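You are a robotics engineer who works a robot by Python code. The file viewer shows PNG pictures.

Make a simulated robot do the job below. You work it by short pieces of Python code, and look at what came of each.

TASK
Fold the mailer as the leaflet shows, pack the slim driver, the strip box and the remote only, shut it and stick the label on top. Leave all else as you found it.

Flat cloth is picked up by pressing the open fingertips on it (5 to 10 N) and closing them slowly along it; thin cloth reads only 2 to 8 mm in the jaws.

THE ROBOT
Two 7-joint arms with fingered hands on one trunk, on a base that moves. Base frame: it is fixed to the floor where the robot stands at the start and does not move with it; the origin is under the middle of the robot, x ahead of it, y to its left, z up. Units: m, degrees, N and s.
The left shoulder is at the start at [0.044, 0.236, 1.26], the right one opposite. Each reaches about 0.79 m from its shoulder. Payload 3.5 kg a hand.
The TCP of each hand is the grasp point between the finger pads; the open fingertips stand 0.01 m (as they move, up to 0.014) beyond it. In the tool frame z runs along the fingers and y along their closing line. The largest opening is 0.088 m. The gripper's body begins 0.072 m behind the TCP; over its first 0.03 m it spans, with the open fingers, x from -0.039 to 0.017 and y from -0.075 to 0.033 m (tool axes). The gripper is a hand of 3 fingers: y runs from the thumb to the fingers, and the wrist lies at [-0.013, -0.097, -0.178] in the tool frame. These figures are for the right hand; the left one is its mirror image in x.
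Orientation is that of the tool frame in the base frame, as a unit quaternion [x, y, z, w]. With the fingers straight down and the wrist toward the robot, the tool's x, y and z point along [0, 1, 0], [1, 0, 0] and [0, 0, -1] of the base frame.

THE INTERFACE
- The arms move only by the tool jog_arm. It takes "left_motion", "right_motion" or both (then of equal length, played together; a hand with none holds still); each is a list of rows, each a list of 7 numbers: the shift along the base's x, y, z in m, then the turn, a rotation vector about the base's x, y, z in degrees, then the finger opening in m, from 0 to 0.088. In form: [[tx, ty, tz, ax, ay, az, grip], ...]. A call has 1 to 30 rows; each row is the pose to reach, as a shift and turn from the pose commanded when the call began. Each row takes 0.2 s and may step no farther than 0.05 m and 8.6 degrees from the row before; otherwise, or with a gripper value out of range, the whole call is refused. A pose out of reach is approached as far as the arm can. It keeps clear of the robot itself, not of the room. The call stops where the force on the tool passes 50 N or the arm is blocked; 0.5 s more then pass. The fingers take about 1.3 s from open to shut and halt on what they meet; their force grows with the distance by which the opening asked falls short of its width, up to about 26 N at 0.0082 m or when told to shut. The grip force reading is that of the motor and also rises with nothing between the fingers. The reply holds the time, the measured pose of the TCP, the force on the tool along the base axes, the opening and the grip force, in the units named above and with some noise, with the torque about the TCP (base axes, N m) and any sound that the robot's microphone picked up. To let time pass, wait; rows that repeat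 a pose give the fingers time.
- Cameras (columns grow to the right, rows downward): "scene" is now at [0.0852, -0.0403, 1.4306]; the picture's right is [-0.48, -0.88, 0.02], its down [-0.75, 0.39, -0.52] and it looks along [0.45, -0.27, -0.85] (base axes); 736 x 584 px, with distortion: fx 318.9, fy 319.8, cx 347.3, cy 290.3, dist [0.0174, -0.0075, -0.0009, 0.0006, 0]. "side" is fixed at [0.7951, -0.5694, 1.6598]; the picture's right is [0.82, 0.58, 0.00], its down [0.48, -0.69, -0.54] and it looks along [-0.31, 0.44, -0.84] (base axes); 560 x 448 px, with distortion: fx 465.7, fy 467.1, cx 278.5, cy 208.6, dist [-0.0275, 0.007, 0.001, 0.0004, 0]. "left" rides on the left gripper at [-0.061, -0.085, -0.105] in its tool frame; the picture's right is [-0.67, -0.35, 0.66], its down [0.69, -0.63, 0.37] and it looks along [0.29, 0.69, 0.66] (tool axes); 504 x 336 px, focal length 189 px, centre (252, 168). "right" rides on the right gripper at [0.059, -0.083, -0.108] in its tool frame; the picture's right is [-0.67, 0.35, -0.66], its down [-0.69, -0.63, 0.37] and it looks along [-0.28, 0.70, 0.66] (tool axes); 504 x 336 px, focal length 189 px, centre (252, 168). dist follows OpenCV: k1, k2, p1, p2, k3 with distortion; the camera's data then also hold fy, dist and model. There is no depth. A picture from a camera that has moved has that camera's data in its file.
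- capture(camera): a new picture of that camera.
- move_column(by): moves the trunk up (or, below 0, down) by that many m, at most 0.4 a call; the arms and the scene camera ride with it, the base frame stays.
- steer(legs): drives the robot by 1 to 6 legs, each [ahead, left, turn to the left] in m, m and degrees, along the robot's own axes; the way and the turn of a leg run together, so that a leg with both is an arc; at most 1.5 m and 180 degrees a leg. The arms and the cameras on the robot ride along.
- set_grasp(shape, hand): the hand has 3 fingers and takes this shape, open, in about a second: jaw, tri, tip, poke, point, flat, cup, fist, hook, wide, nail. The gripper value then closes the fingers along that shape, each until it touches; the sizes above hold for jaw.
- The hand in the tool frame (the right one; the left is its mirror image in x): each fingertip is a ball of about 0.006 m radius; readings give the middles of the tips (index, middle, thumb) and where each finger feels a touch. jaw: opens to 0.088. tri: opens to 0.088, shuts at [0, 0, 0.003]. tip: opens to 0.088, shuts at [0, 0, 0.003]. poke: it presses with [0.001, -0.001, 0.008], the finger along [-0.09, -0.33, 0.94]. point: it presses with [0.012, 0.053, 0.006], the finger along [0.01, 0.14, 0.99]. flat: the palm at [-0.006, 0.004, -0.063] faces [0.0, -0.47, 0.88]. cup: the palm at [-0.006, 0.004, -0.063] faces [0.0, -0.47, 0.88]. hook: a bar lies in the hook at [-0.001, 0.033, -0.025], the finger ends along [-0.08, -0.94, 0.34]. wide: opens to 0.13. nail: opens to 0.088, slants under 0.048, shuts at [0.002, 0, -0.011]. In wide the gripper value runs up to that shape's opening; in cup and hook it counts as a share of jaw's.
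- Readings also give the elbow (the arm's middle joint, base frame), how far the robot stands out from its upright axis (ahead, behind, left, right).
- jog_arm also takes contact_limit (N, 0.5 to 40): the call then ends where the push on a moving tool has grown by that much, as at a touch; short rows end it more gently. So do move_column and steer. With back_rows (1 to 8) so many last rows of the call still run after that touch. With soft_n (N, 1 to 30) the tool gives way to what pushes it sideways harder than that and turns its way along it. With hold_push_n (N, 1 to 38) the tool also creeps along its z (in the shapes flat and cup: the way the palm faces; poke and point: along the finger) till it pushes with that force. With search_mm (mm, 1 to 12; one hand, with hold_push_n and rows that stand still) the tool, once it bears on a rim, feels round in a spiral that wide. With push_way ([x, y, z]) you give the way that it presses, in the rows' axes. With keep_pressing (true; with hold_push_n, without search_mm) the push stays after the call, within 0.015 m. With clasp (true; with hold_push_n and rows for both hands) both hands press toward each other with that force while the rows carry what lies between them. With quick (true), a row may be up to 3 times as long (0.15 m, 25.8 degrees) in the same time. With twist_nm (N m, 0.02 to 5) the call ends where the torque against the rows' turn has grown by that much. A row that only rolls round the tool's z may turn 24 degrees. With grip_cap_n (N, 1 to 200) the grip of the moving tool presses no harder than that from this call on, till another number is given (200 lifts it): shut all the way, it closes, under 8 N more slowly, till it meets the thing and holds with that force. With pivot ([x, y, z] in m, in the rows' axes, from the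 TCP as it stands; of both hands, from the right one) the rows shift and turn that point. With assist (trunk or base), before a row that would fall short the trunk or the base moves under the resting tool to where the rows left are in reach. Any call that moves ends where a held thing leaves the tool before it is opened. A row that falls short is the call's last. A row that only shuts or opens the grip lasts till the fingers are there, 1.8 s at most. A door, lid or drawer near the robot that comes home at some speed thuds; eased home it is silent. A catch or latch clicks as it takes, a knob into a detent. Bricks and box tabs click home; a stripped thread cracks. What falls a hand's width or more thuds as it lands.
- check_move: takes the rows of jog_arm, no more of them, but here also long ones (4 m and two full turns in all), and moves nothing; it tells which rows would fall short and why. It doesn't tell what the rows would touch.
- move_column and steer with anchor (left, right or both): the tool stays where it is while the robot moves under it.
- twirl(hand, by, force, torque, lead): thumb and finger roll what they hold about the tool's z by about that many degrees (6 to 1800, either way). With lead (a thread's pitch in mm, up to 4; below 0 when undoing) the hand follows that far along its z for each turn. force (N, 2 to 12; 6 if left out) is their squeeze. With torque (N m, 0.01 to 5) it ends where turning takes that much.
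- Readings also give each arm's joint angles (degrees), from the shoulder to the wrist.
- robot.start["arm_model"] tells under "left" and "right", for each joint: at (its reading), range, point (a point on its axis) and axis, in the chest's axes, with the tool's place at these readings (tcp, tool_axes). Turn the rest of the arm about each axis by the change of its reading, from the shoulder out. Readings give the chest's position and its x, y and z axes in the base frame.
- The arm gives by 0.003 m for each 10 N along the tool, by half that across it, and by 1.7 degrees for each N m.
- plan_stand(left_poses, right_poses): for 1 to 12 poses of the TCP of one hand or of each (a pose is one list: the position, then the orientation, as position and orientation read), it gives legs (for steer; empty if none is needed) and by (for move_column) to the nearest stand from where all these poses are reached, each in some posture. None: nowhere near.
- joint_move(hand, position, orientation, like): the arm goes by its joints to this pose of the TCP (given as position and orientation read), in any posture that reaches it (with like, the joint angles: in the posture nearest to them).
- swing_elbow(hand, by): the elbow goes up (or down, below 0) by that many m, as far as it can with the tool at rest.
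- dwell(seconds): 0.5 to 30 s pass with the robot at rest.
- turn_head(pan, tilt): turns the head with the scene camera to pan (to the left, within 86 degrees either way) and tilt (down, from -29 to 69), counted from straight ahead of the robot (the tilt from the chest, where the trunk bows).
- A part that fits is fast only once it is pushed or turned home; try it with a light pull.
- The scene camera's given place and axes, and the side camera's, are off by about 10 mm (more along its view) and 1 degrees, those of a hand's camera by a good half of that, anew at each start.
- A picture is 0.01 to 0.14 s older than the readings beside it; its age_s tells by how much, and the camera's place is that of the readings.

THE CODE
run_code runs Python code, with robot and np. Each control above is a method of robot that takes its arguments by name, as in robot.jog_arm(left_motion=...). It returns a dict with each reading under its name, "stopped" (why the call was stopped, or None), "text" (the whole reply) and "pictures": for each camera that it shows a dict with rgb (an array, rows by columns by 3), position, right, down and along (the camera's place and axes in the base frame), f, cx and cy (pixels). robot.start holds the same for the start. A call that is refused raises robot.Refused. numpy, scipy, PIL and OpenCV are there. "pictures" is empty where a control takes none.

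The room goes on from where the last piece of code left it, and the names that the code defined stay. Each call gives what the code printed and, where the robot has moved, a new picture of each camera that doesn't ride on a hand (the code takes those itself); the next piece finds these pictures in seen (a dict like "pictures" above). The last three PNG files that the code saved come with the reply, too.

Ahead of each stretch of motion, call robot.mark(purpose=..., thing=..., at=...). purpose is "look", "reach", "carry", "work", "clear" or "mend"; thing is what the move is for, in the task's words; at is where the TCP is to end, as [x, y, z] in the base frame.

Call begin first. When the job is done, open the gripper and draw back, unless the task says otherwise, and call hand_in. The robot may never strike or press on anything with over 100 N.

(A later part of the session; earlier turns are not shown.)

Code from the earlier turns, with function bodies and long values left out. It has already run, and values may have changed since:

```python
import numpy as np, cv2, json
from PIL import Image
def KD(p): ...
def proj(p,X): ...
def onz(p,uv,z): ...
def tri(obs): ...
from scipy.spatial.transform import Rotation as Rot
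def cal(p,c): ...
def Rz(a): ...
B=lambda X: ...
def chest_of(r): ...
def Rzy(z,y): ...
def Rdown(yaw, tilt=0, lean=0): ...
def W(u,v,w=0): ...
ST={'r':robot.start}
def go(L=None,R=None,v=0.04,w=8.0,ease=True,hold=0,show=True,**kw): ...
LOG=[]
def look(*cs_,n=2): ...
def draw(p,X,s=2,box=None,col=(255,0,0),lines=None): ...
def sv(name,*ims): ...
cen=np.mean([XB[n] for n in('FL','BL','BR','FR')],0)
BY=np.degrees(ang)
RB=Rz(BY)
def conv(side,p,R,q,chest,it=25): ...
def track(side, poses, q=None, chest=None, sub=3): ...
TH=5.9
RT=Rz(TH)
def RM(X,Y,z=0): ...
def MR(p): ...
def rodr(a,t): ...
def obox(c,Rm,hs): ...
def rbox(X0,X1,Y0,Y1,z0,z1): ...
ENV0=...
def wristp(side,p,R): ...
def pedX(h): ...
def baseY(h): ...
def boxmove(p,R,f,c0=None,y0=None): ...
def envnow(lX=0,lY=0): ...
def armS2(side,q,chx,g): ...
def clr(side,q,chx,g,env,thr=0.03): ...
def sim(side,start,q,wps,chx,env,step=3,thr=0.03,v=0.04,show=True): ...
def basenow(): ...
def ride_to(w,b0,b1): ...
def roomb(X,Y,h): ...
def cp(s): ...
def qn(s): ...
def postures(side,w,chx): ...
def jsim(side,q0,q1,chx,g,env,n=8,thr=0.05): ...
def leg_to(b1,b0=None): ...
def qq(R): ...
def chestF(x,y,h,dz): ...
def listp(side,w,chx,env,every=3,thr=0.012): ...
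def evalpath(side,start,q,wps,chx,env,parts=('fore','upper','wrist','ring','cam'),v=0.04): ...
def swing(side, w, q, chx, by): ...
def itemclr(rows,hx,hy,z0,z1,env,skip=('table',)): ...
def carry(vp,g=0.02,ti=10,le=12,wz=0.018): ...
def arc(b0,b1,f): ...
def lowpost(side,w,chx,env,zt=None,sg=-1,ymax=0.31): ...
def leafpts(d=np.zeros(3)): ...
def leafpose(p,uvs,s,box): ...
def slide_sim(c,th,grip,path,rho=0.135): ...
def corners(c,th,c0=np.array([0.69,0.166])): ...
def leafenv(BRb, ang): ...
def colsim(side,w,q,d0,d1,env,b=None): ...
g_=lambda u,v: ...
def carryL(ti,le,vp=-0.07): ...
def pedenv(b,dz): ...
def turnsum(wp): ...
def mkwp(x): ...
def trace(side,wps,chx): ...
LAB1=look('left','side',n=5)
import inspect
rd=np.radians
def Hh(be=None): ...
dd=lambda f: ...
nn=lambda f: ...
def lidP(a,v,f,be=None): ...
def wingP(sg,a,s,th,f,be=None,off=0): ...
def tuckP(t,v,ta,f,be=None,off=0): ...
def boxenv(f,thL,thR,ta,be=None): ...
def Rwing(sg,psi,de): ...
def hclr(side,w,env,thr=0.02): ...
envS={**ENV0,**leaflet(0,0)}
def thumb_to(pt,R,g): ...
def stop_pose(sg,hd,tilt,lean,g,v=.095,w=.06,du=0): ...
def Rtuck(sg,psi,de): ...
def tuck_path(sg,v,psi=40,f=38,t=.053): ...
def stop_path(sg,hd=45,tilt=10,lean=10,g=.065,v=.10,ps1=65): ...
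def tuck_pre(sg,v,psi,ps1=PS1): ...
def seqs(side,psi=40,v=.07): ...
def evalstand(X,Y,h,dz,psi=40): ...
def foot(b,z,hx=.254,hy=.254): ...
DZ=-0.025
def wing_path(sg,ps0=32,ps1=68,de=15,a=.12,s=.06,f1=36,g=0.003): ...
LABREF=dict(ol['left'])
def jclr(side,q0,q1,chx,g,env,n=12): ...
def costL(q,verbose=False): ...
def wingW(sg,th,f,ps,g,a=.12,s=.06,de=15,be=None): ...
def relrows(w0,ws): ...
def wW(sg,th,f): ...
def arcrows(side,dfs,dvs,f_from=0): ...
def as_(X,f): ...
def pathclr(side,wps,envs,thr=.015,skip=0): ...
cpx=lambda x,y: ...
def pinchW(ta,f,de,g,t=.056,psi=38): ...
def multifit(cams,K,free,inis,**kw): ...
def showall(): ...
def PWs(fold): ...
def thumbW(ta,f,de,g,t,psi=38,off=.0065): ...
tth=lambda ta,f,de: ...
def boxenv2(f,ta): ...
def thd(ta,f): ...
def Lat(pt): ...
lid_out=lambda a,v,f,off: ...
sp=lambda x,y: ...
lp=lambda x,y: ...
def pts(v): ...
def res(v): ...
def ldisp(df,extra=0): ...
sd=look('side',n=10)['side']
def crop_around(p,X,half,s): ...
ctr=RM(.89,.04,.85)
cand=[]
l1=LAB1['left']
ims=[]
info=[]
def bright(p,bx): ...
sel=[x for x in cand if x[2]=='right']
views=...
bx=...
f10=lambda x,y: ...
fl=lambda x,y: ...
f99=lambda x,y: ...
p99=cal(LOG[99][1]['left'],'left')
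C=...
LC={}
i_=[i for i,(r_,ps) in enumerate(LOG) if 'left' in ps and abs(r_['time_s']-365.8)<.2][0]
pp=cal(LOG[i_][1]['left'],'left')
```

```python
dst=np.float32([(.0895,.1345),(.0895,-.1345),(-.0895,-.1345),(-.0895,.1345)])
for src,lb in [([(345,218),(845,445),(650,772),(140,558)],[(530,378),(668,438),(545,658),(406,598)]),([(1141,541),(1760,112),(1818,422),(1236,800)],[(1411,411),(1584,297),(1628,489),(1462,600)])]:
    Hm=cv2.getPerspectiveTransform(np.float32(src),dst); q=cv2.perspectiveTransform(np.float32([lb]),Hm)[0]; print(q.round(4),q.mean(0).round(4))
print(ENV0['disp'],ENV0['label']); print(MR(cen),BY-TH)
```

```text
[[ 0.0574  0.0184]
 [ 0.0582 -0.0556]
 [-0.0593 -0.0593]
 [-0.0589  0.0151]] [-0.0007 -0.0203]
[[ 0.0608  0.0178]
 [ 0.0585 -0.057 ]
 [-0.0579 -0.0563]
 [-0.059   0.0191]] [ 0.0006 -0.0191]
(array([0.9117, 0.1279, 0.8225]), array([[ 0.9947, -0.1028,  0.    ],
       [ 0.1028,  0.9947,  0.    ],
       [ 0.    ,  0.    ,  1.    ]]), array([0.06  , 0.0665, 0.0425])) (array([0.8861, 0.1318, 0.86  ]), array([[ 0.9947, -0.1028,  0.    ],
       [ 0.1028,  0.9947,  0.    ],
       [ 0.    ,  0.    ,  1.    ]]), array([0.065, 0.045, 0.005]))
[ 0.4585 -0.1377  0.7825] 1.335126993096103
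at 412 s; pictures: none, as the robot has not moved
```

```python
import inspect
o=look('scene','side','left','right')
print(type(o))
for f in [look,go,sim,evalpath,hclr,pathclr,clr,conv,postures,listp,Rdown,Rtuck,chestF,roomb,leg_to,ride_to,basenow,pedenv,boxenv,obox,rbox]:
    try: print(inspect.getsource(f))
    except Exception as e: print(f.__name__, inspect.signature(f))
print(ENV0)
```

```text
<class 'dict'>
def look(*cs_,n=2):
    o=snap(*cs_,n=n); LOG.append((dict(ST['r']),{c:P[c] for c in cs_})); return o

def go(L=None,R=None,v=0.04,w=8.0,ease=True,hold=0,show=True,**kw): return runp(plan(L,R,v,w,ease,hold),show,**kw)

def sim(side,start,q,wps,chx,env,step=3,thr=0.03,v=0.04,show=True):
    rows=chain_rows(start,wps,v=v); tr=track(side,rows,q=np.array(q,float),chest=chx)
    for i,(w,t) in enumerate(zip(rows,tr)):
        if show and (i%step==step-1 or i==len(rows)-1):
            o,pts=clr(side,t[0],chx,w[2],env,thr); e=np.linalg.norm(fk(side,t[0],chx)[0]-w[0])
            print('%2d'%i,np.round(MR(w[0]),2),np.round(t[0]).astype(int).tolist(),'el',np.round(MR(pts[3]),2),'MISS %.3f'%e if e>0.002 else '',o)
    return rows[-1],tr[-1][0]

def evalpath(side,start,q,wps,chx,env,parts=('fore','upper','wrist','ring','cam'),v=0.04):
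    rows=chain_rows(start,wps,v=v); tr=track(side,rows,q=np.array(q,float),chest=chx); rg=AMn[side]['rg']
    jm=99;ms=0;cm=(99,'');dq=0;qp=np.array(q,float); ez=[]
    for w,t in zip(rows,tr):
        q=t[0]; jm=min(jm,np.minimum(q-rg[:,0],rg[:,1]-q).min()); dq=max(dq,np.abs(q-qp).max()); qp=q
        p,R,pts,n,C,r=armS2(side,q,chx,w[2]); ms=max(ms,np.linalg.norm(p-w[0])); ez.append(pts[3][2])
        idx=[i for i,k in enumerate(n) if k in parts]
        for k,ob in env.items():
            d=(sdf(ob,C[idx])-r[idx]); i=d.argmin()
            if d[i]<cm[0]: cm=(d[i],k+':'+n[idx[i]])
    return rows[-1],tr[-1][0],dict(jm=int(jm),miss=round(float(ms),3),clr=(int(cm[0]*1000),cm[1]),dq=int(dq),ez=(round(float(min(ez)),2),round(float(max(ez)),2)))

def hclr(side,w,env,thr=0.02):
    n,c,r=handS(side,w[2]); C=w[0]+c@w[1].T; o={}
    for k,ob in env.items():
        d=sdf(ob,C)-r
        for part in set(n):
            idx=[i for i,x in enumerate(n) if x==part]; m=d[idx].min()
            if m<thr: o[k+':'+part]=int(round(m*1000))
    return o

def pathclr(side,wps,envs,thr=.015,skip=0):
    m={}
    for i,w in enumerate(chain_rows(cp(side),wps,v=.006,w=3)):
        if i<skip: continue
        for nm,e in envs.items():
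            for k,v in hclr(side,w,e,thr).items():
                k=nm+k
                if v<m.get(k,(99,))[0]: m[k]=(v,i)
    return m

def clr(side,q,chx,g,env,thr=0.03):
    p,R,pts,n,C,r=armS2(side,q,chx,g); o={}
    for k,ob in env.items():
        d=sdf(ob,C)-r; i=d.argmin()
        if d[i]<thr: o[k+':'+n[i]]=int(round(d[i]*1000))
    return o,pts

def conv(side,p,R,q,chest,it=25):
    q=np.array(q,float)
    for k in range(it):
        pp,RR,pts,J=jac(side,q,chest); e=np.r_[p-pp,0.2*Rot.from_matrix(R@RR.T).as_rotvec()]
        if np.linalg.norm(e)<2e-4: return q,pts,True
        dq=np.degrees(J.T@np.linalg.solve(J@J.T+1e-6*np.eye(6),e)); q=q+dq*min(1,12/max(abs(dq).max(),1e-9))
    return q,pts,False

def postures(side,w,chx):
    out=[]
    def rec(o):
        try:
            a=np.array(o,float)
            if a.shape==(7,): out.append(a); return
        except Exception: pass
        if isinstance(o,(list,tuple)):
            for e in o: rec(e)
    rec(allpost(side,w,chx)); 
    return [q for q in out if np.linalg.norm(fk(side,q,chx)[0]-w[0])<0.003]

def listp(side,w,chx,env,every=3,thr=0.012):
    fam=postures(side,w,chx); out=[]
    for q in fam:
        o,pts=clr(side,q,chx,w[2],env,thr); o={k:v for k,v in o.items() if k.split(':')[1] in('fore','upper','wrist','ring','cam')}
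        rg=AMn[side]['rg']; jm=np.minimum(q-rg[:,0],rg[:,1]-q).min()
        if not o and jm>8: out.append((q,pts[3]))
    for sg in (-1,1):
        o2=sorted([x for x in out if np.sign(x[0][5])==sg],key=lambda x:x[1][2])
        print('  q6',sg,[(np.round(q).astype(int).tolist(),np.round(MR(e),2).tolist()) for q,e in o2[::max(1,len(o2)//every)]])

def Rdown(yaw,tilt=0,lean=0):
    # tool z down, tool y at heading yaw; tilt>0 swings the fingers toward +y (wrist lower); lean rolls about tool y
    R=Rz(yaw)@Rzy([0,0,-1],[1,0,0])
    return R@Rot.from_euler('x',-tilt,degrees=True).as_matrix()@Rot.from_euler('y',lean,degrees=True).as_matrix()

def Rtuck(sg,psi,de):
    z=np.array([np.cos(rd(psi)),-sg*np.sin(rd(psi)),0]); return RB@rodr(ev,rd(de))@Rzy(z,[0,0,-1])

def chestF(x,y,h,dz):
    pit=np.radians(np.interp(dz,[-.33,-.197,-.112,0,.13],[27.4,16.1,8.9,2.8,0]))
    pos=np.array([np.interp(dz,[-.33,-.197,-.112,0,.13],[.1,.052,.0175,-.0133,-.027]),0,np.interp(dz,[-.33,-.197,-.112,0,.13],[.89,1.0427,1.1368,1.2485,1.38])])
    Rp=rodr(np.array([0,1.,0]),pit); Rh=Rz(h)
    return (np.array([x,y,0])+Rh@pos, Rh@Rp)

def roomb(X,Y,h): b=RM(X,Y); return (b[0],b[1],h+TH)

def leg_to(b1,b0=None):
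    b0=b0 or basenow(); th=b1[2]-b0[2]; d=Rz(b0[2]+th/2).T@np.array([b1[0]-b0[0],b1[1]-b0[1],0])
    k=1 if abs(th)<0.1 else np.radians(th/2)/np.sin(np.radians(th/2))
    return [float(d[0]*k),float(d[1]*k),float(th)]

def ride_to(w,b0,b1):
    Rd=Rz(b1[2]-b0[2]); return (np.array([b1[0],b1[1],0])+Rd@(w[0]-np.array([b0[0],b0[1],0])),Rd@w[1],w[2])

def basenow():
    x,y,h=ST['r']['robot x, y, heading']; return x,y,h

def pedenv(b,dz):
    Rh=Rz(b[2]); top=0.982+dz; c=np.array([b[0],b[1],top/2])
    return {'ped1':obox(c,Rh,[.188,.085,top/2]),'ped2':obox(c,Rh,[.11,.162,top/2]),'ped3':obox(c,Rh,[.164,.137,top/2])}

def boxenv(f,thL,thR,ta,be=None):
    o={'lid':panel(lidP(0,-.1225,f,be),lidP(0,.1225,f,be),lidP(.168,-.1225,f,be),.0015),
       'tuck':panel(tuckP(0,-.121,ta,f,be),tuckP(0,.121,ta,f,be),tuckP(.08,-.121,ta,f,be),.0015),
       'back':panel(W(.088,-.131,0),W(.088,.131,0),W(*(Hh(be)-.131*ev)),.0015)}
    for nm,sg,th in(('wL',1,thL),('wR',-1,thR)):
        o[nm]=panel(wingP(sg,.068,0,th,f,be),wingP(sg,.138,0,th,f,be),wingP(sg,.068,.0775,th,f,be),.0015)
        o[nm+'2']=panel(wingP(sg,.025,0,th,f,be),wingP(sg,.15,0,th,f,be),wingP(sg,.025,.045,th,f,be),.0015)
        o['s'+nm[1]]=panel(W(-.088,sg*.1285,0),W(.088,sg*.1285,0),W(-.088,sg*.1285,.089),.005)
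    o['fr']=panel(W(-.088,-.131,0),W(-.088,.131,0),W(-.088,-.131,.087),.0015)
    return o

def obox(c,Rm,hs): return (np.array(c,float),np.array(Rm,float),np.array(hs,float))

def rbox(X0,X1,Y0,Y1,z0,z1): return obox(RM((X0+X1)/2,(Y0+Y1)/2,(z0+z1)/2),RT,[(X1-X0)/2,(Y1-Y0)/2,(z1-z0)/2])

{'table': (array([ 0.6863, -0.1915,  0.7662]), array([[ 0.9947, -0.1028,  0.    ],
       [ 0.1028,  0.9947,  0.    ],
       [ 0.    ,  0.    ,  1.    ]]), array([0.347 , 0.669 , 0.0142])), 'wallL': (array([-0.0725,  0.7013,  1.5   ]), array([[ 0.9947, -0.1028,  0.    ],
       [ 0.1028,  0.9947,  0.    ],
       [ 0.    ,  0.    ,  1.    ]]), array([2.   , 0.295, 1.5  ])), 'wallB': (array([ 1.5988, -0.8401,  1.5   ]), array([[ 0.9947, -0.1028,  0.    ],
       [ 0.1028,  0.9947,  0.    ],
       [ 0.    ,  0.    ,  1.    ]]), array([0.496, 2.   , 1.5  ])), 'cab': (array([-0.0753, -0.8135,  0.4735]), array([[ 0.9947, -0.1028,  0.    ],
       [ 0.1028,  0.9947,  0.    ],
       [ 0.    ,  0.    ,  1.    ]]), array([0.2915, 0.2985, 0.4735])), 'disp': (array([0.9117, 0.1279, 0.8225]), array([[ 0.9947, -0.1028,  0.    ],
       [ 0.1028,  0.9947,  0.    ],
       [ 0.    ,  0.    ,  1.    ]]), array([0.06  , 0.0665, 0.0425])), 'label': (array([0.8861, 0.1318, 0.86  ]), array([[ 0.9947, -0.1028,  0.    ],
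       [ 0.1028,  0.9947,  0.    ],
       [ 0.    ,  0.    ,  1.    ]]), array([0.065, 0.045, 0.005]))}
at 412 s; pictures: none, as the robot has not moved
```

```python
from PIL import Image
a=Image.fromarray(o['scene']['rgb']).resize((1472,1168),Image.LANCZOS); a.save('a.png')
a=Image.fromarray(o['side']['rgb']).resize((1400,1120),Image.LANCZOS); a.save('b.png')
a=Image.fromarray(np.vstack([o['left']['rgb'],o['right']['rgb']])).resize((1008,1344),Image.LANCZOS); a.save('c.png')
print(LC)
```

```text
{'nearL': array([0.8239, 0.1531, 0.8534]), 'nearR': array([0.8295, 0.0757, 0.8526]), 'farR': array([0.945 , 0.0843, 0.8542]), 'farL': array([0.9404, 0.1625, 0.8527]), 'dFarR': array([0.9709, 0.0661, 0.8518]), 'dFarL': array([0.9634, 0.1825, 0.851 ]), 'dNearR': array([0.8652, 0.0588, 0.8496]), 'barR': array([0.8544, 0.0678, 0.8493]), 'barL': array([0.848 , 0.1669, 0.8513])}
at 412 s; pictures: a.png, b.png, c.png
```

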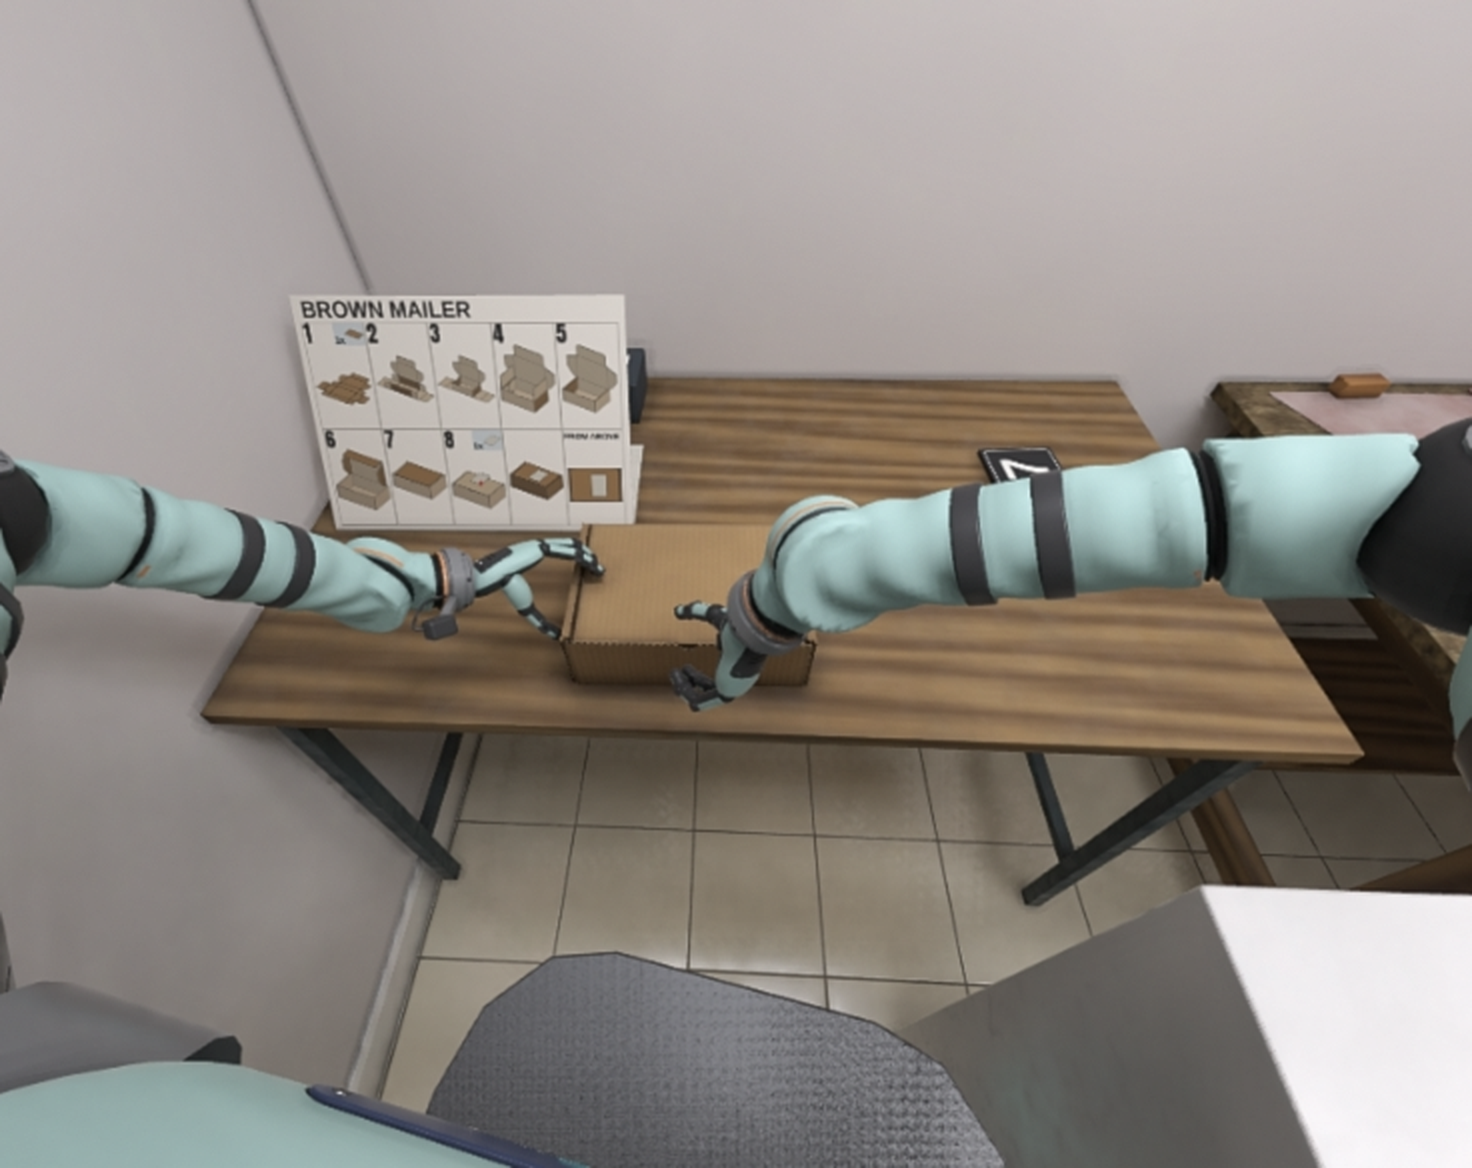

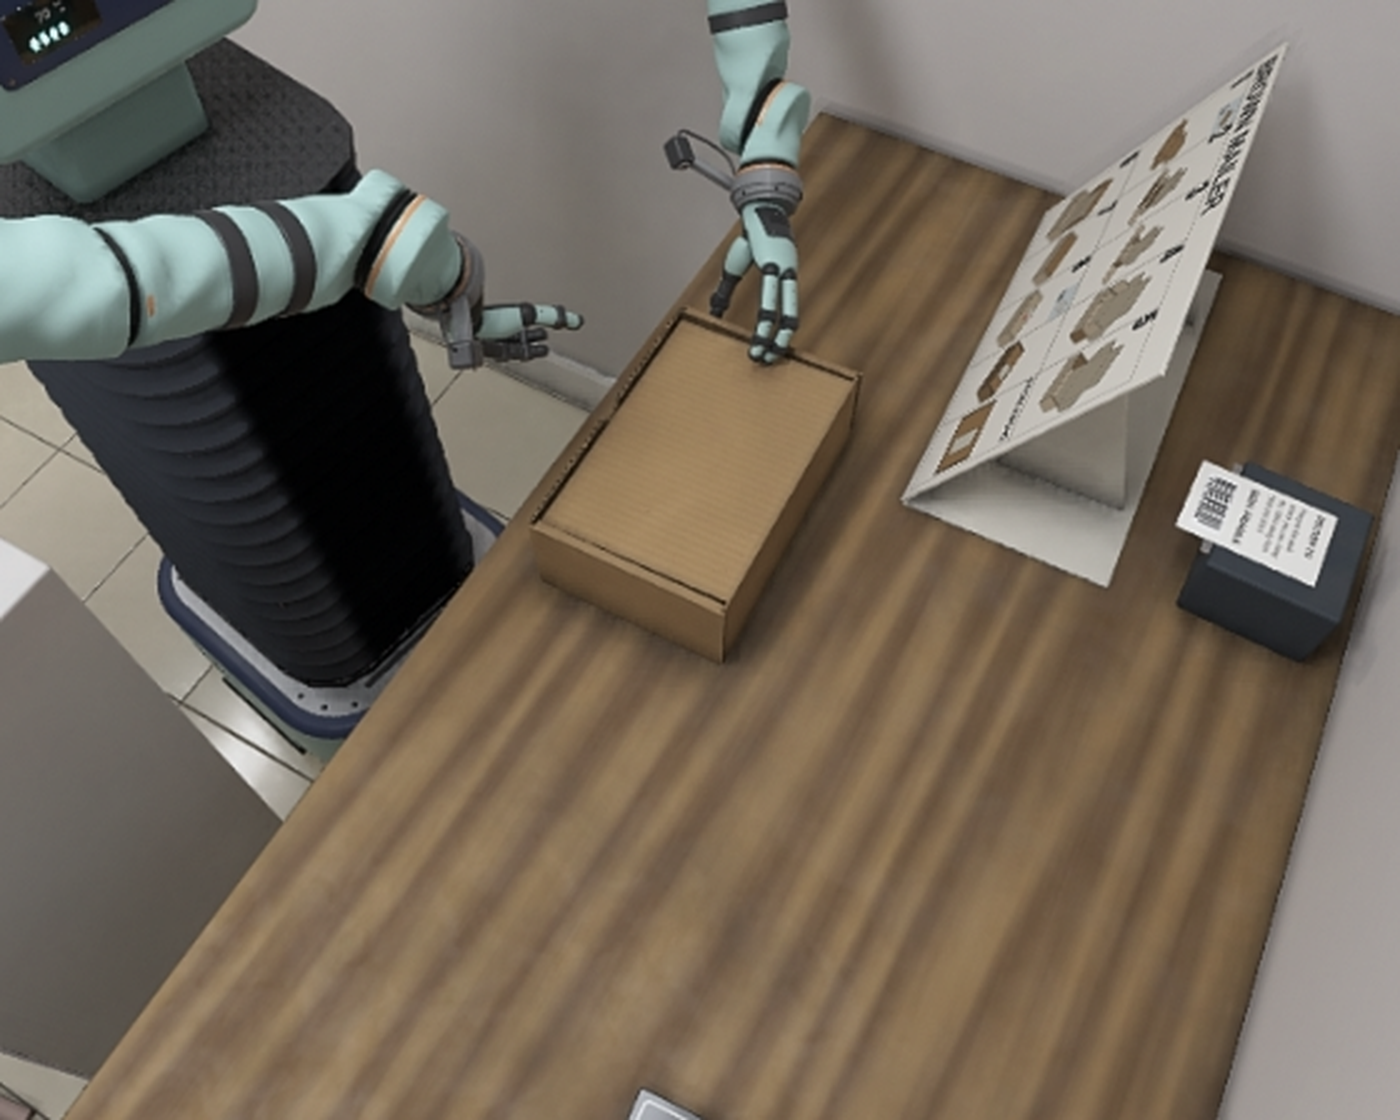

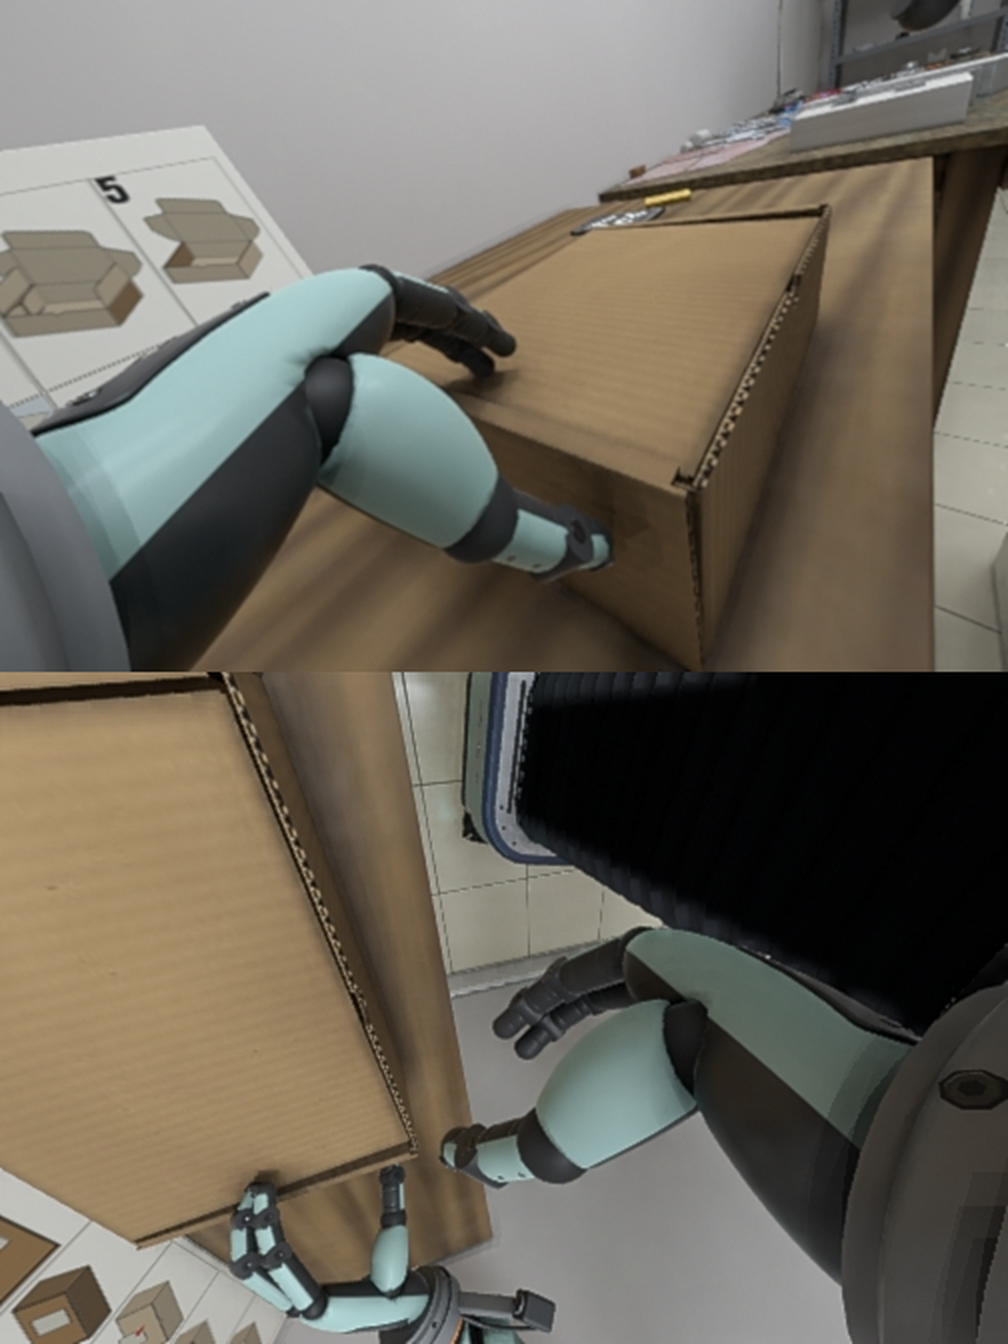

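```python
print(list(envS.keys()))
for k,v in envS.items():
    if k not in ENV0: print(k,MR(v[0]).round(3),v[2].round(3))
envL={k:v for k,v in envS.items() if k not in('disp','label')}
envL['disp']=rbox(.867,.975,-.033,.082,.78,.851); envL['bar']=rbox(.858,.867,-.02,.079,.844,.852)
envL['box']=obox(W(0,0,.045),RB,[.0895,.1345,.045])
def Rlab(psi,pitch=0,de=0):
    z=np.array([np.cos(rd(psi)),np.sin(rd(psi)),0]); R=Rzy(z,[0,0,-1])@Rot.from_euler('x',-pitch,degrees=True).as_matrix()
    return RT@rodr(np.array([0,1.,0]),rd(de))@R
print(MR(Rlab(50,10)[:,2]))
for psi in (30,40,50,60,70,80):
  for Yp in (0.005,0.02,0.03):
    w=(RM(.843,Yp,.853),Rlab(psi),0.024)
    wr=MR(w[0]+w[1]@np.array([-.013,-.097,-.178]))
    print(psi,Yp,wr.round(3),hclr('right',w,envL,.04))
print(ST['r'].keys())
```

```text
['table', 'wallL', 'wallB', 'cab', 'disp', 'label', 'leaf', 'rib1', 'rib2']
leaf [0.684 0.165 0.912] [0.208 0.151 0.003]
rib1 [0.728 0.04  0.855] [0.068 0.003 0.075]
rib2 [0.728 0.291 0.855] [0.068 0.003 0.075]
[ 0.633   0.7544 -0.1736]
30 0.005 [ 0.682 -0.073  0.95 ] {'table:mid': 34, 'table:idx': 34, 'leaf:wrist': -13, 'leaf:ring': -3, 'rib1:palm': 37, 'rib1:mid': 29, 'disp:idxT': 13, 'disp:mid': 29, 'disp:thT': 24, 'disp:th': 35, 'disp:idx': 22, 'disp:midT': 20, 'bar:idxT': 7, 'bar:mid': 25, 'bar:thT': 17, 'bar:th': 27, 'bar:idx': 17, 'bar:midT': 13}
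30 0.02 [ 0.682 -0.058  0.95 ] {'table:mid': 34, 'table:idx': 34, 'leaf:wrist': -24, 'leaf:ring': -3, 'rib1:palm': 22, 'rib1:mid': 15, 'rib1:th': 31, 'rib1:thB': 31, 'rib1:ring': 34, 'rib1:idx': 31, 'disp:idxT': 13, 'disp:mid': 29, 'disp:thT': 24, 'disp:th': 35, 'disp:idx': 22, 'disp:midT': 20, 'bar:idxT': 7, 'bar:mid': 25, 'bar:thT': 17, 'bar:th': 27, 'bar:idx': 17, 'bar:midT': 13}
30 0.03 [ 0.682 -0.048  0.95 ] {'table:mid': 34, 'table:idx': 34, 'leaf:wrist': -28, 'leaf:cam': 38, 'leaf:ring': -3, 'rib1:palm': 12, 'rib1:mid': 6, 'rib1:wrist': 39, 'rib1:th': 22, 'rib1:thB': 21, 'rib1:ring': 24, 'rib1:idx': 22, 'rib1:midT': 40, 'disp:idxT': 13, 'disp:mid': 29, 'disp:thT': 24, 'disp:th': 35, 'disp:idx': 22, 'disp:midT': 20, 'bar:idxT': 7, 'bar:mid': 25, 'bar:thT': 17, 'bar:th': 27, 'bar:idx': 17, 'bar:midT': 13}
40 0.005 [ 0.698 -0.099  0.95 ] {'table:mid': 34, 'table:idx': 34, 'leaf:wrist': 9, 'leaf:ring': 12, 'rib1:mid': 34, 'disp:idxT': 13, 'disp:mid': 29, 'disp:thT': 24, 'disp:th': 34, 'disp:idx': 20, 'disp:midT': 22, 'bar:idxT': 7, 'bar:mid': 25, 'bar:thT': 18, 'bar:th': 26, 'bar:idx': 16, 'bar:midT': 15}
40 0.02 [ 0.698 -0.084  0.95 ] {'table:mid': 34, 'table:idx': 34, 'leaf:wrist': -6, 'leaf:ring': 7, 'rib1:palm': 34, 'rib1:mid': 21, 'rib1:th': 36, 'rib1:thB': 39, 'rib1:idx': 37, 'rib1:midT': 39, 'disp:idxT': 13, 'disp:mid': 29, 'disp:thT': 24, 'disp:th': 34, 'disp:idx': 20, 'disp:midT': 22, 'bar:idxT': 7, 'bar:mid': 25, 'bar:thT': 18, 'bar:th': 26, 'bar:idx': 16, 'bar:midT': 15}
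40 0.03 [ 0.698 -0.074  0.95 ] {'table:mid': 34, 'table:idx': 34, 'leaf:wrist': -16, 'leaf:ring': 6, 'rib1:palm': 24, 'rib1:mid': 12, 'rib1:th': 28, 'rib1:thB': 29, 'rib1:idx': 29, 'rib1:midT': 38, 'disp:idxT': 13, 'disp:mid': 29, 'disp:thT': 24, 'disp:th': 34, 'disp:idx': 20, 'disp:midT': 22, 'bar:idxT': 7, 'bar:mid': 25, 'bar:thT': 18, 'bar:th': 26, 'bar:idx': 16, 'bar:midT': 15}
50 0.005 [ 0.719 -0.123  0.95 ] {'table:mid': 34, 'table:idx': 34, 'leaf:wrist': 32, 'leaf:ring': 32, 'rib1:mid': 39, 'disp:idxT': 12, 'disp:mid': 29, 'disp:thT': 24, 'disp:th': 32, 'disp:idx': 19, 'disp:midT': 23, 'bar:idxT': 7, 'bar:mid': 25, 'bar:thT': 18, 'bar:th': 25, 'bar:idx': 14, 'bar:midT': 16}
50 0.02 [ 0.719 -0.108  0.95 ] {'table:mid': 34, 'table:idx': 34, 'leaf:wrist': 17, 'leaf:ring': 24, 'rib1:mid': 26, 'rib1:th': 40, 'rib1:midT': 38, 'disp:idxT': 12, 'disp:mid': 29, 'disp:thT': 24, 'disp:th': 32, 'disp:idx': 19, 'disp:midT': 23, 'bar:idxT': 7, 'bar:mid': 25, 'bar:thT': 18, 'bar:th': 25, 'bar:thB': 39, 'bar:idx': 14, 'bar:midT': 16}
50 0.03 [ 0.719 -0.098  0.95 ] {'table:mid': 34, 'table:idx': 34, 'leaf:wrist': 7, 'leaf:ring': 20, 'rib1:palm': 35, 'rib1:mid': 19, 'rib1:th': 33, 'rib1:thB': 36, 'rib1:idx': 35, 'rib1:midT': 37, 'disp:idxT': 12, 'disp:mid': 29, 'disp:thT': 24, 'disp:th': 32, 'disp:idx': 19, 'disp:midT': 23, 'bar:idxT': 7, 'bar:mid': 25, 'bar:thT': 18, 'bar:th': 25, 'bar:thB': 39, 'bar:idx': 14, 'bar:midT': 16}
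60 0.005 [ 0.743 -0.143  0.95 ] {'table:mid': 34, 'table:idx': 34, 'disp:idxT': 12, 'disp:mid': 29, 'disp:thT': 25, 'disp:th': 31, 'disp:idx': 17, 'disp:midT': 24, 'bar:idxT': 7, 'bar:mid': 25, 'bar:thT': 18, 'bar:th': 24, 'bar:thB': 36, 'bar:idx': 13, 'bar:midT': 17}
60 0.02 [ 0.743 -0.128  0.95 ] {'table:mid': 34, 'table:idx': 34, 'rib1:mid': 31, 'rib1:midT': 37, 'disp:idxT': 12, 'disp:mid': 29, 'disp:thT': 25, 'disp:th': 31, 'disp:idx': 17, 'disp:midT': 24, 'bar:idxT': 7, 'bar:mid': 25, 'bar:thT': 18, 'bar:th': 24, 'bar:thB': 33, 'bar:idx': 13, 'bar:midT': 17}
60 0.03 [ 0.743 -0.118  0.95 ] {'table:mid': 34, 'table:idx': 34, 'leaf:wrist': 31, 'leaf:ring': 39, 'rib1:mid': 24, 'rib1:th': 37, 'rib1:idx': 39, 'rib1:midT': 36, 'disp:idxT': 12, 'disp:mid': 29, 'disp:thT': 25, 'disp:th': 31, 'disp:idx': 17, 'disp:midT': 24, 'bar:idxT': 7, 'bar:mid': 25, 'bar:thT': 18, 'bar:th': 24, 'bar:thB': 33, 'bar:idx': 13, 'bar:midT': 17}
70 0.005 [ 0.77  -0.158  0.95 ] {'table:mid': 34, 'table:idx': 34, 'disp:idxT': 12, 'disp:mid': 28, 'disp:thT': 25, 'disp:th': 29, 'disp:thB': 36, 'disp:idx': 15, 'disp:midT': 26, 'bar:idxT': 7, 'bar:mid': 24, 'bar:thT': 18, 'bar:th': 22, 'bar:thB': 32, 'bar:idx': 12, 'bar:midT': 18}
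70 0.02 [ 0.77  -0.143  0.95 ] {'table:mid': 34, 'table:idx': 34, 'rib1:mid': 35, 'rib1:midT': 36, 'disp:idxT': 12, 'disp:mid': 28, 'disp:thT': 25, 'disp:th': 29, 'disp:thB': 35, 'disp:idx': 15, 'disp:midT': 26, 'bar:idxT': 7, 'bar:palm': 39, 'bar:mid': 24, 'bar:thT': 18, 'bar:th': 22, 'bar:thB': 28, 'bar:idx': 12, 'bar:midT': 18}
70 0.03 [ 0.77  -0.133  0.95 ] {'table:mid': 34, 'table:idx': 34, 'rib1:mid': 29, 'rib1:th': 40, 'rib1:midT': 34, 'disp:idxT': 12, 'disp:palm': 40, 'disp:mid': 28, 'disp:thT': 25, 'disp:th': 29, 'disp:thB': 35, 'disp:idx': 15, 'disp:midT': 26, 'bar:idxT': 7, 'bar:palm': 35, 'bar:mid': 24, 'bar:thT': 18, 'bar:th': 22, 'bar:thB': 27, 'bar:idx': 12, 'bar:midT': 18}
80 0.005 [ 0.799 -0.168  0.95 ] {'table:mid': 34, 'table:idx': 34, 'disp:idxT': 13, 'disp:palm': 39, 'disp:mid': 27, 'disp:thT': 25, 'disp:th': 28, 'disp:thB': 30, 'disp:idx': 13, 'disp:midT': 26, 'bar:idxT': 7, 'bar:mid': 23, 'bar:thT': 18, 'bar:th': 21, 'bar:thB': 28, 'bar:idx': 11, 'bar:midT': 19}
80 0.02 [ 0.799 -0.153  0.95 ] {'table:mid': 34, 'table:idx': 34, 'rib1:mid': 37, 'rib1:midT': 36, 'disp:idxT': 13, 'disp:palm': 31, 'disp:mid': 27, 'disp:thT': 25, 'disp:th': 28, 'disp:thB': 27, 'disp:idx': 13, 'disp:midT': 26, 'bar:idxT': 7, 'bar:palm': 32, 'bar:mid': 23, 'bar:thT': 18, 'bar:th': 21, 'bar:thB': 23, 'bar:idx': 11, 'bar:midT': 19}
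80 0.03 [ 0.799 -0.143  0.95 ] {'table:mid': 34, 'table:idx': 34, 'rib1:mid': 32, 'rib1:midT': 34, 'disp:idxT': 13, 'disp:palm': 28, 'disp:mid': 27, 'disp:thT': 25, 'disp:th': 28, 'disp:thB': 26, 'disp:idx': 13, 'disp:midT': 26, 'bar:idxT': 7, 'bar:palm': 26, 'bar:mid': 23, 'bar:thT': 18, 'bar:th': 21, 'bar:thB': 21, 'bar:idx': 11, 'bar:midT': 19}
dict_keys(['stopped', 'text', 'time_s', 'left_position', 'left_orientation', 'left_force', 'left_moment', 'left_width', 'left_gripper_force', 'left_shape', 'left_fingertips', 'left_joint angles', 'left_elbow', 'right_position', 'right_orientation', 'right_force', 'right_moment', 'right_width', 'right_gripper_force', 'right_shape', 'right_fingertips', 'right_joint angles', 'right_elbow', 'trunk travel left (down, up)', 'robot x, y, heading', 'stands out', 'chest position', 'chest axes', 'head pan, tilt', 'pictures', 'arm_model', "left joints allow a turn about the tool's z of", "right joints allow a turn about the tool's z of", 'left_touch', 'stopped in row 3 (left hand)', 'left_mean force', 'left_still pressing with', 'right_mean force', 'right_touch', 'stopped in row 4 (right hand)', 'the right forearm leant on something, up to 32 N', 'stops so far', 'stopped in row 18 (right hand)', 'right hand out of reach, approached as far as the arm can', 'left hand out of reach, approached as far as the arm can', 'right_still pressing with', 'stopped in row 5 (left hand)', 'heard', 'stopped in row 3 (right hand)', 'stopped in row 4 (left hand)', 'stopped in row 2 (left hand)', 'the left forearm leant on something, up to 35 N', 'stopped in row 15 (left hand)'])
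at 412 s; pictures: none, as the robot has not moved
```

```python
LBL=np.array([[-.058,.039,0],[-.058,-.039,0],[.058,-.039,0],[.058,.039,0]])
Lc=np.mean([LC[k] for k in('nearL','nearR','farR','farL')],0); RL0=RT@Rz(-1.5)
PSI=60
wpk=(RM(.843,.018,.853),Rlab(PSI),0.0)
# label pose in the tool frame
Lt=(wpk[1].T@(Lc-wpk[0]),wpk[1].T@RL0)
def place_pose(de,gap=0.0,Lt=Lt,rho=0):
    RLp=RB@rodr(np.array([0,1.,0]),rd(de))@rodr(np.array([1.,0,0]),rd(-rho))
    far=W(.058,-.0195,.089+gap); c=far-RLp@np.array([.058,0,0])
    R=RLp@Lt[1].T; return (c-R@Lt[0],R,0.0)
for de in (10,15,20,25):
    w=place_pose(de); print(de,B(w[0]).round(3),hclr('right',w,{'box':envL['box']},.05))
b0=basenow(); ch0=chest_of(ST['r'])
def ridez(w,dz): return (w[0]+np.array([0,0,dz]),w[1],w[2])
def colmove(side,w,q,b,dz0,dz1,n=8,anchor=False):
    for t in np.linspace(0,1,n+1)[1:]:
        d=dz0+(dz1-dz0)*t; ww=w if anchor else ridez(w,d-dz0)
        q=track(side,[ww],q=q,chest=chestF(*b,d))[0][0]
    return ww,q
res=[]
for X,Y,h in [(.10,-.17,15),(.10,-.14,15),(.09,-.17,22),(.09,-.2,22),(.07,-.17,30),(.07,-.2,30),(.05,-.2,38),(.07,-.23,30)]:
  for dzp in (-.10,-.15):
    b1=roomb(X,Y,h); ch1=chestF(*b1,dzp)
    pre=(RM(.62,-.19,.93),Rlab(PSI,10),.03)
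    rdy=ride_to(ridez(pre,DZ-dzp),b1,b0)
    w,q,i1=evalpath('right',cp('right'),qn('right'),[rdy],ch0,envL)
    w=ride_to(w,b0,b1); w,q=colmove('right',w,q,b1,DZ,dzp)
    app=[(wpk[0]-.13*wpk[1][:,2]+[0,-.02,.02],wpk[1],.03),(wpk[0],wpk[1],.024)]
    w,q,i2=evalpath('right',w,q,app,ch1,envL); qp=q.copy()
    w,q,i3=evalpath('right',w,q,[(RM(.83,.01,.885),wpk[1],0),(RM(.76,-.15,.89),wpk[1],0),(RM(.62,-.18,.89),wpk[1],0)],ch1,envL)
    out=[]
    for dz2 in (-.02,.05):
        w2,q2=colmove('right',w,q,b1,dzp,dz2)
        e=dict(envL); e.update(pedenv(b1,dz2))
        w3,q3,i4=evalpath('right',w2,q2,[place_pose(20,.03),place_pose(20)],chestF(*b1,dz2),e)
        out.append((dz2,np.round(q3).astype(int).tolist(),i4))
    print((X,Y,h,dzp),'rdy',i1,'\n    pick',np.round(qp).astype(int).tolist(),i2,'\n    ',out[0],'\n    ',out[1])
```

```text
25] {'box:idxT': 22, 'box:palm': 18, 'box:mid': 12, 'box:thT': 35, 'box:th': 42, 'box:idx': 10, 'box:midT': 26}
25 [-0.039 -0.03   0.134] {'box:idxT': 30, 'box:palm': 30, 'box:mid': 24, 'box:thT': 44, 'box:idx': 21, 'box:midT': 35}
(0.1, -0.17, 15, -0.1) rdy {'jm': 23, 'miss': 0.0, 'clr': (149, 'cab:ring'), 'dq': 8, 'ez': (1.25, 1.28)} 
    pick [86, 7, -145, 12, 30, 32, -84] {'jm': 2, 'miss': 0.013, 'clr': (33, 'leaf:ring'), 'dq': 23, 'ez': (1.06, 1.18)} 
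     (-0.02, [43, 66, -86, 138, 21, -41, -100], {'jm': 1, 'miss': 0.0, 'clr': (48, 'ped3:ring'), 'dq': 6, 'ez': (1.13, 1.2)}) 
     (0.05, [35, 59, -86, 124, 15, -32, -105], {'jm': 14, 'miss': 0.0, 'clr': (43, 'ped3:wrist'), 'dq': 5, 'ez': (1.16, 1.26)})
(0.1, -0.17, 15, -0.15) rdy {'jm': 20, 'miss': 0.0, 'clr': (173, 'box:cam'), 'dq': 6, 'ez': (1.26, 1.31)} 
    pick [106, 17, -147, 42, 54, 25, -103] {'jm': 0, 'miss': 0.0, 'clr': (42, 'leaf:wrist'), 'dq': 19, 'ez': (1.1, 1.16)} 
     (-0.02, [43, 66, -86, 138, 22, -41, -101], {'jm': 1, 'miss': 0.0, 'clr': (48, 'ped3:ring'), 'dq': 5, 'ez': (1.13, 1.23)}) 
     (0.05, [34, 58, -85, 124, 16, -32, -107], {'jm': 14, 'miss': 0.0, 'clr': (43, 'ped3:wrist'), 'dq': 5, 'ez': (1.16, 1.29)})
(0.1, -0.14, 15, -0.1) rdy {'jm': 22, 'miss': 0.0, 'clr': (136, 'cab:ring'), 'dq': 8, 'ez': (1.25, 1.28)} 
    pick [85, 9, -146, 11, 32, 36, -89] {'jm': 0, 'miss': 0.002, 'clr': (42, 'leaf:wrist'), 'dq': 32, 'ez': (1.05, 1.19)} 
     (-0.02, [36, 72, -81, 139, 23, -35, -108], {'jm': 0, 'miss': 0.0, 'clr': (59, 'ped3:ring'), 'dq': 6, 'ez': (1.14, 1.2)}) 
     (0.05, [29, 64, -82, 125, 18, -27, -114], {'jm': 13, 'miss': 0.0, 'clr': (55, 'ped3:ring'), 'dq': 5, 'ez': (1.17, 1.26)})
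(0.1, -0.14, 15, -0.15) rdy {'jm': 19, 'miss': 0.0, 'clr': (174, 'box:cam'), 'dq': 7, 'ez': (1.26, 1.31)} 
    pick [108, 22, -147, 49, 62, 25, -114] {'jm': 0, 'miss': 0.0, 'clr': (42, 'leaf:wrist'), 'dq': 14, 'ez': (1.11, 1.17)} 
     (-0.02, [34, 72, -78, 139, 26, -36, -111], {'jm': 0, 'miss': 0.0, 'clr': (59, 'ped3:ring'), 'dq': 4, 'ez': (1.14, 1.23)}) 
     (0.05, [26, 63, -79, 125, 21, -28, -118], {'jm': 13, 'miss': 0.0, 'clr': (55, 'ped3:ring'), 'dq': 5, 'ez': (1.16, 1.29)})
(0.09, -0.17, 22, -0.1) rdy {'jm': 19, 'miss': 0.0, 'clr': (126, 'cab:ring'), 'dq': 8, 'ez': (1.25, 1.28)} 
    pick [88, 19, -142, 25, 40, 28, -96] {'jm': 5, 'miss': 0.0, 'clr': (42, 'leaf:wrist'), 'dq': 24, 'ez': (1.08, 1.19)} 
     (-0.02, [9, 64, -52, 140, 38, -47, -125], {'jm': 0, 'miss': 0.0, 'clr': (57, 'ped3:ring'), 'dq': 24, 'ez': (1.08, 1.19)}) 
     (0.05, [22, 63, -76, 126, 14, -32, -108], {'jm': 12, 'miss': 0.0, 'clr': (53, 'ped3:ring'), 'dq': 5, 'ez': (1.16, 1.26)})
(0.09, -0.17, 22, -0.15) rdy {'jm': 16, 'miss': 0.0, 'clr': (169, 'cab:ring'), 'dq': 7, 'ez': (1.26, 1.32)} 
    pick [106, 31, -140, 54, 60, 19, -115] {'jm': 7, 'miss': 0.0, 'clr': (42, 'leaf:wrist'), 'dq': 13, 'ez': (1.12, 1.17)} 
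     (-0.02, [0, 57, -40, 140, 47, -53, -137], {'jm': 0, 'miss': 0.001, 'clr': (57, 'ped3:ring'), 'dq': 40, 'ez': (1.05, 1.24)}) 
     (0.05, [26, 64, -80, 126, 10, -32, -102], {'jm': 11, 'miss': 0.0, 'clr': (53, 'ped3:ring'), 'dq': 5, 'ez': (1.16, 1.3)})
(0.09, -0.2, 22, -0.1) rdy {'jm': 20, 'miss': 0.0, 'clr': (136, 'cab:ring'), 'dq': 9, 'ez': (1.25, 1.28)} 
    pick [85, 12, -145, 14, 33, 30, -85] {'jm': 2, 'miss': 0.008, 'clr': (38, 'leaf:ring'), 'dq': 27, 'ez': (1.06, 1.18)} 
     (-0.02, [39, 66, -83, 139, 19, -46, -93], {'jm': 0, 'miss': 0.0, 'clr': (48, 'ped3:ring'), 'dq': 6, 'ez': (1.12, 1.19)}) 
     (0.05, [31, 59, -83, 125, 11, -37, -97], {'jm': 13, 'miss': 0.0, 'clr': (40, 'ped3:wrist'), 'dq': 5, 'ez': (1.15, 1.26)})
(0.09, -0.2, 22, -0.15) rdy {'jm': 17, 'miss': 0.0, 'clr': (174, 'box:cam'), 'dq': 7, 'ez': (1.26, 1.31)} 
    pick [106, 24, -145, 46, 59, 21, -107] {'jm': 1, 'miss': 0.0, 'clr': (42, 'leaf:wrist'), 'dq': 15, 'ez': (1.11, 1.16)} 
     (-0.02, [39, 66, -83, 139, 18, -46, -92], {'jm': 0, 'miss': 0.0, 'clr': (48, 'ped3:ring'), 'dq': 5, 'ez': (1.12, 1.23)}) 
     (0.05, [31, 59, -83, 125, 11, -37, -97], {'jm': 13, 'miss': 0.0, 'clr': (40, 'ped3:wrist'), 'dq': 5, 'ez': (1.15, 1.29)})
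(0.07, -0.17, 30, -0.1) rdy {'jm': 15, 'miss': 0.0, 'clr': (111, 'cab:ring'), 'dq': 9, 'ez': (1.26, 1.3)} 
    pick [86, 35, -126, 39, 34, 21, -102] {'jm': 20, 'miss': 0.0, 'clr': (42, 'leaf:wrist'), 'dq': 17, 'ez': (1.1, 1.21)} 
     (-0.02, [-18, 48, -20, 140, 55, -58, -150], {'jm': 0, 'miss': 0.002, 'clr': (81, 'box:ring'), 'dq': 48, 'ez': (1.03, 1.21)}) 
     (0.05, [13, 69, -69, 128, 6, -30, -100], {'jm': 10, 'miss': 0.0, 'clr': (79, 'ped3:ring'), 'dq': 5, 'ez': (1.17, 1.27)})
(0.07, -0.17, 30, -0.15) rdy {'jm': 12, 'miss': 0.0, 'clr': (153, 'cab:ring'), 'dq': 7, 'ez': (1.26, 1.32)} 
    pick [102, 46, -132, 60, 55, 15, -117] {'jm': 13, 'miss': 0.0, 'clr': (42, 'leaf:wrist'), 'dq': 11, 'ez': (1.12, 1.18)} 
     (-0.02, [-24, 30, -10, 140, 65, -75, -162], {'jm': 0, 'miss': 0.003, 'clr': (3, 'cab:upper'), 'dq': 46, 'ez': (0.98, 1.26)}) 
     (0.05, [18, 70, -74, 128, 0, -31, -92], {'jm': 9, 'miss': 0.0, 'clr': (79, 'ped3:ring'), 'dq': 5, 'ez': (1.18, 1.32)})
(0.07, -0.2, 30, -0.1) rdy {'jm': 17, 'miss': 0.0, 'clr': (118, 'cab:ring'), 'dq': 8, 'ez': (1.25, 1.29)} 
    pick [86, 27, -134, 27, 34, 25, -94] {'jm': 12, 'miss': 0.0, 'clr': (42, 'leaf:wrist'), 'dq': 23, 'ez': (1.09, 1.2)} 
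     (-0.02, [0, 61, -41, 140, 38, -51, -124], {'jm': 0, 'miss': 0.0, 'clr': (67, 'ped3:ring'), 'dq': 33, 'ez': (1.06, 1.2)}) 
     (0.05, [21, 65, -75, 126, 6, -35, -95], {'jm': 11, 'miss': 0.0, 'clr': (64, 'ped3:ring'), 'dq': 5, 'ez': (1.16, 1.27)})
(0.07, -0.2, 30, -0.15) rdy {'jm': 14, 'miss': 0.0, 'clr': (160, 'cab:ring'), 'dq': 7, 'ez': (1.26, 1.32)} 
    pick [103, 40, -136, 54, 54, 16, -112] {'jm': 11, 'miss': 0.0, 'clr': (42, 'leaf:wrist'), 'dq': 13, 'ez': (1.12, 1.18)} 
     (-0.02, [-7, 53, -33, 140, 46, -56, -134], {'jm': 0, 'miss': 0.001, 'clr': (67, 'ped3:ring'), 'dq': 49, 'ez': (1.04, 1.25)}) 
     (0.05, [25, 65, -80, 126, 2, -36, -88], {'jm': 10, 'miss': 0.0, 'clr': (64, 'ped3:ring'), 'dq': 5, 'ez': (1.17, 1.31)})
(0.05, -0.2, 38, -0.1) rdy {'jm': 13, 'miss': 0.0, 'clr': (106, 'cab:ring'), 'dq': 8, 'ez': (1.25, 1.3)} 
    pick [81, 44, -117, 39, 21, 19, -94] {'jm': 20, 'miss': 0.0, 'clr': (42, 'leaf:wrist'), 'dq': 17, 'ez': (1.1, 1.22)} 
     (-0.02, [-21, 50, -18, 141, 49, -55, -142], {'jm': 0, 'miss': 0.002, 'clr': (81, 'box:ring'), 'dq': 54, 'ez': (1.04, 1.23)}) 
     (0.05, [11, 70, -67, 128, -1, -33, -87], {'jm': 10, 'miss': 0.0, 'clr': (81, 'box:ring'), 'dq': 5, 'ez': (1.18, 1.29)})
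(0.05, -0.2, 38, -0.15) rdy {'jm': 10, 'miss': 0.0, 'clr': (145, 'cab:ring'), 'dq': 7, 'ez': (1.26, 1.32)} 
    pick [98, 54, -128, 60, 46, 13, -110] {'jm': 13, 'miss': 0.0, 'clr': (42, 'leaf:wrist'), 'dq': 11, 'ez': (1.12, 1.18)} 
     (-0.02, [-26, 30, -8, 140, 60, -71, -158], {'jm': 0, 'miss': 0.003, 'clr': (27, 'cab:upper'), 'dq': 46, 'ez': (0.99, 1.27)}) 
     (0.05, [16, 72, -74, 128, -7, -34, -79], {'jm': 9, 'miss': 0.0, 'clr': (81, 'box:ring'), 'dq': 5, 'ez': (1.19, 1.33)})
(0.07, -0.23, 30, -0.1) rdy {'jm': 19, 'miss': 0.0, 'clr': (127, 'cab:ring'), 'dq': 9, 'ez': (1.26, 1.28)} 
    pick [83, 18, -144, 13, 33, 30, -83] {'jm': 2, 'miss': 0.007, 'clr': (39, 'leaf:ring'), 'dq': 30, 'ez': (1.06, 1.19)} 
     (-0.02, [35, 68, -78, 139, 17, -49, -87], {'jm': 0, 'miss': 0.0, 'clr': (60, 'ped3:ring'), 'dq': 5, 'ez': (1.12, 1.2)}) 
     (0.05, [27, 60, -79, 125, 8, -40, -91], {'jm': 13, 'miss': 0.0, 'clr': (50, 'ped3:wrist'), 'dq': 5, 'ez': (1.15, 1.26)})
(0.07, -0.23, 30, -0.15) rdy {'jm': 16, 'miss': 0.0, 'clr': (169, 'cab:ring'), 'dq': 7, 'ez': (1.26, 1.31)} 
    pick [103, 32, -142, 47, 55, 19, -105] {'jm': 5, 'miss': 0.0, 'clr': (42, 'leaf:wrist'), 'dq': 15, 'ez': (1.11, 1.17)} 
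     (-0.02, [40, 68, -84, 139, 14, -49, -81], {'jm': 0, 'miss': 0.0, 'clr': (60, 'ped3:ring'), 'dq': 5, 'ez': (1.13, 1.24)}) 
     (0.05, [31, 61, -83, 125, 5, -40, -85], {'jm': 12, 'miss': 0.0, 'clr': (50, 'ped3:wrist'), 'dq': 5, 'ez': (1.16, 1.3)})
at 412 s; pictures: none, as the robot has not moved
```

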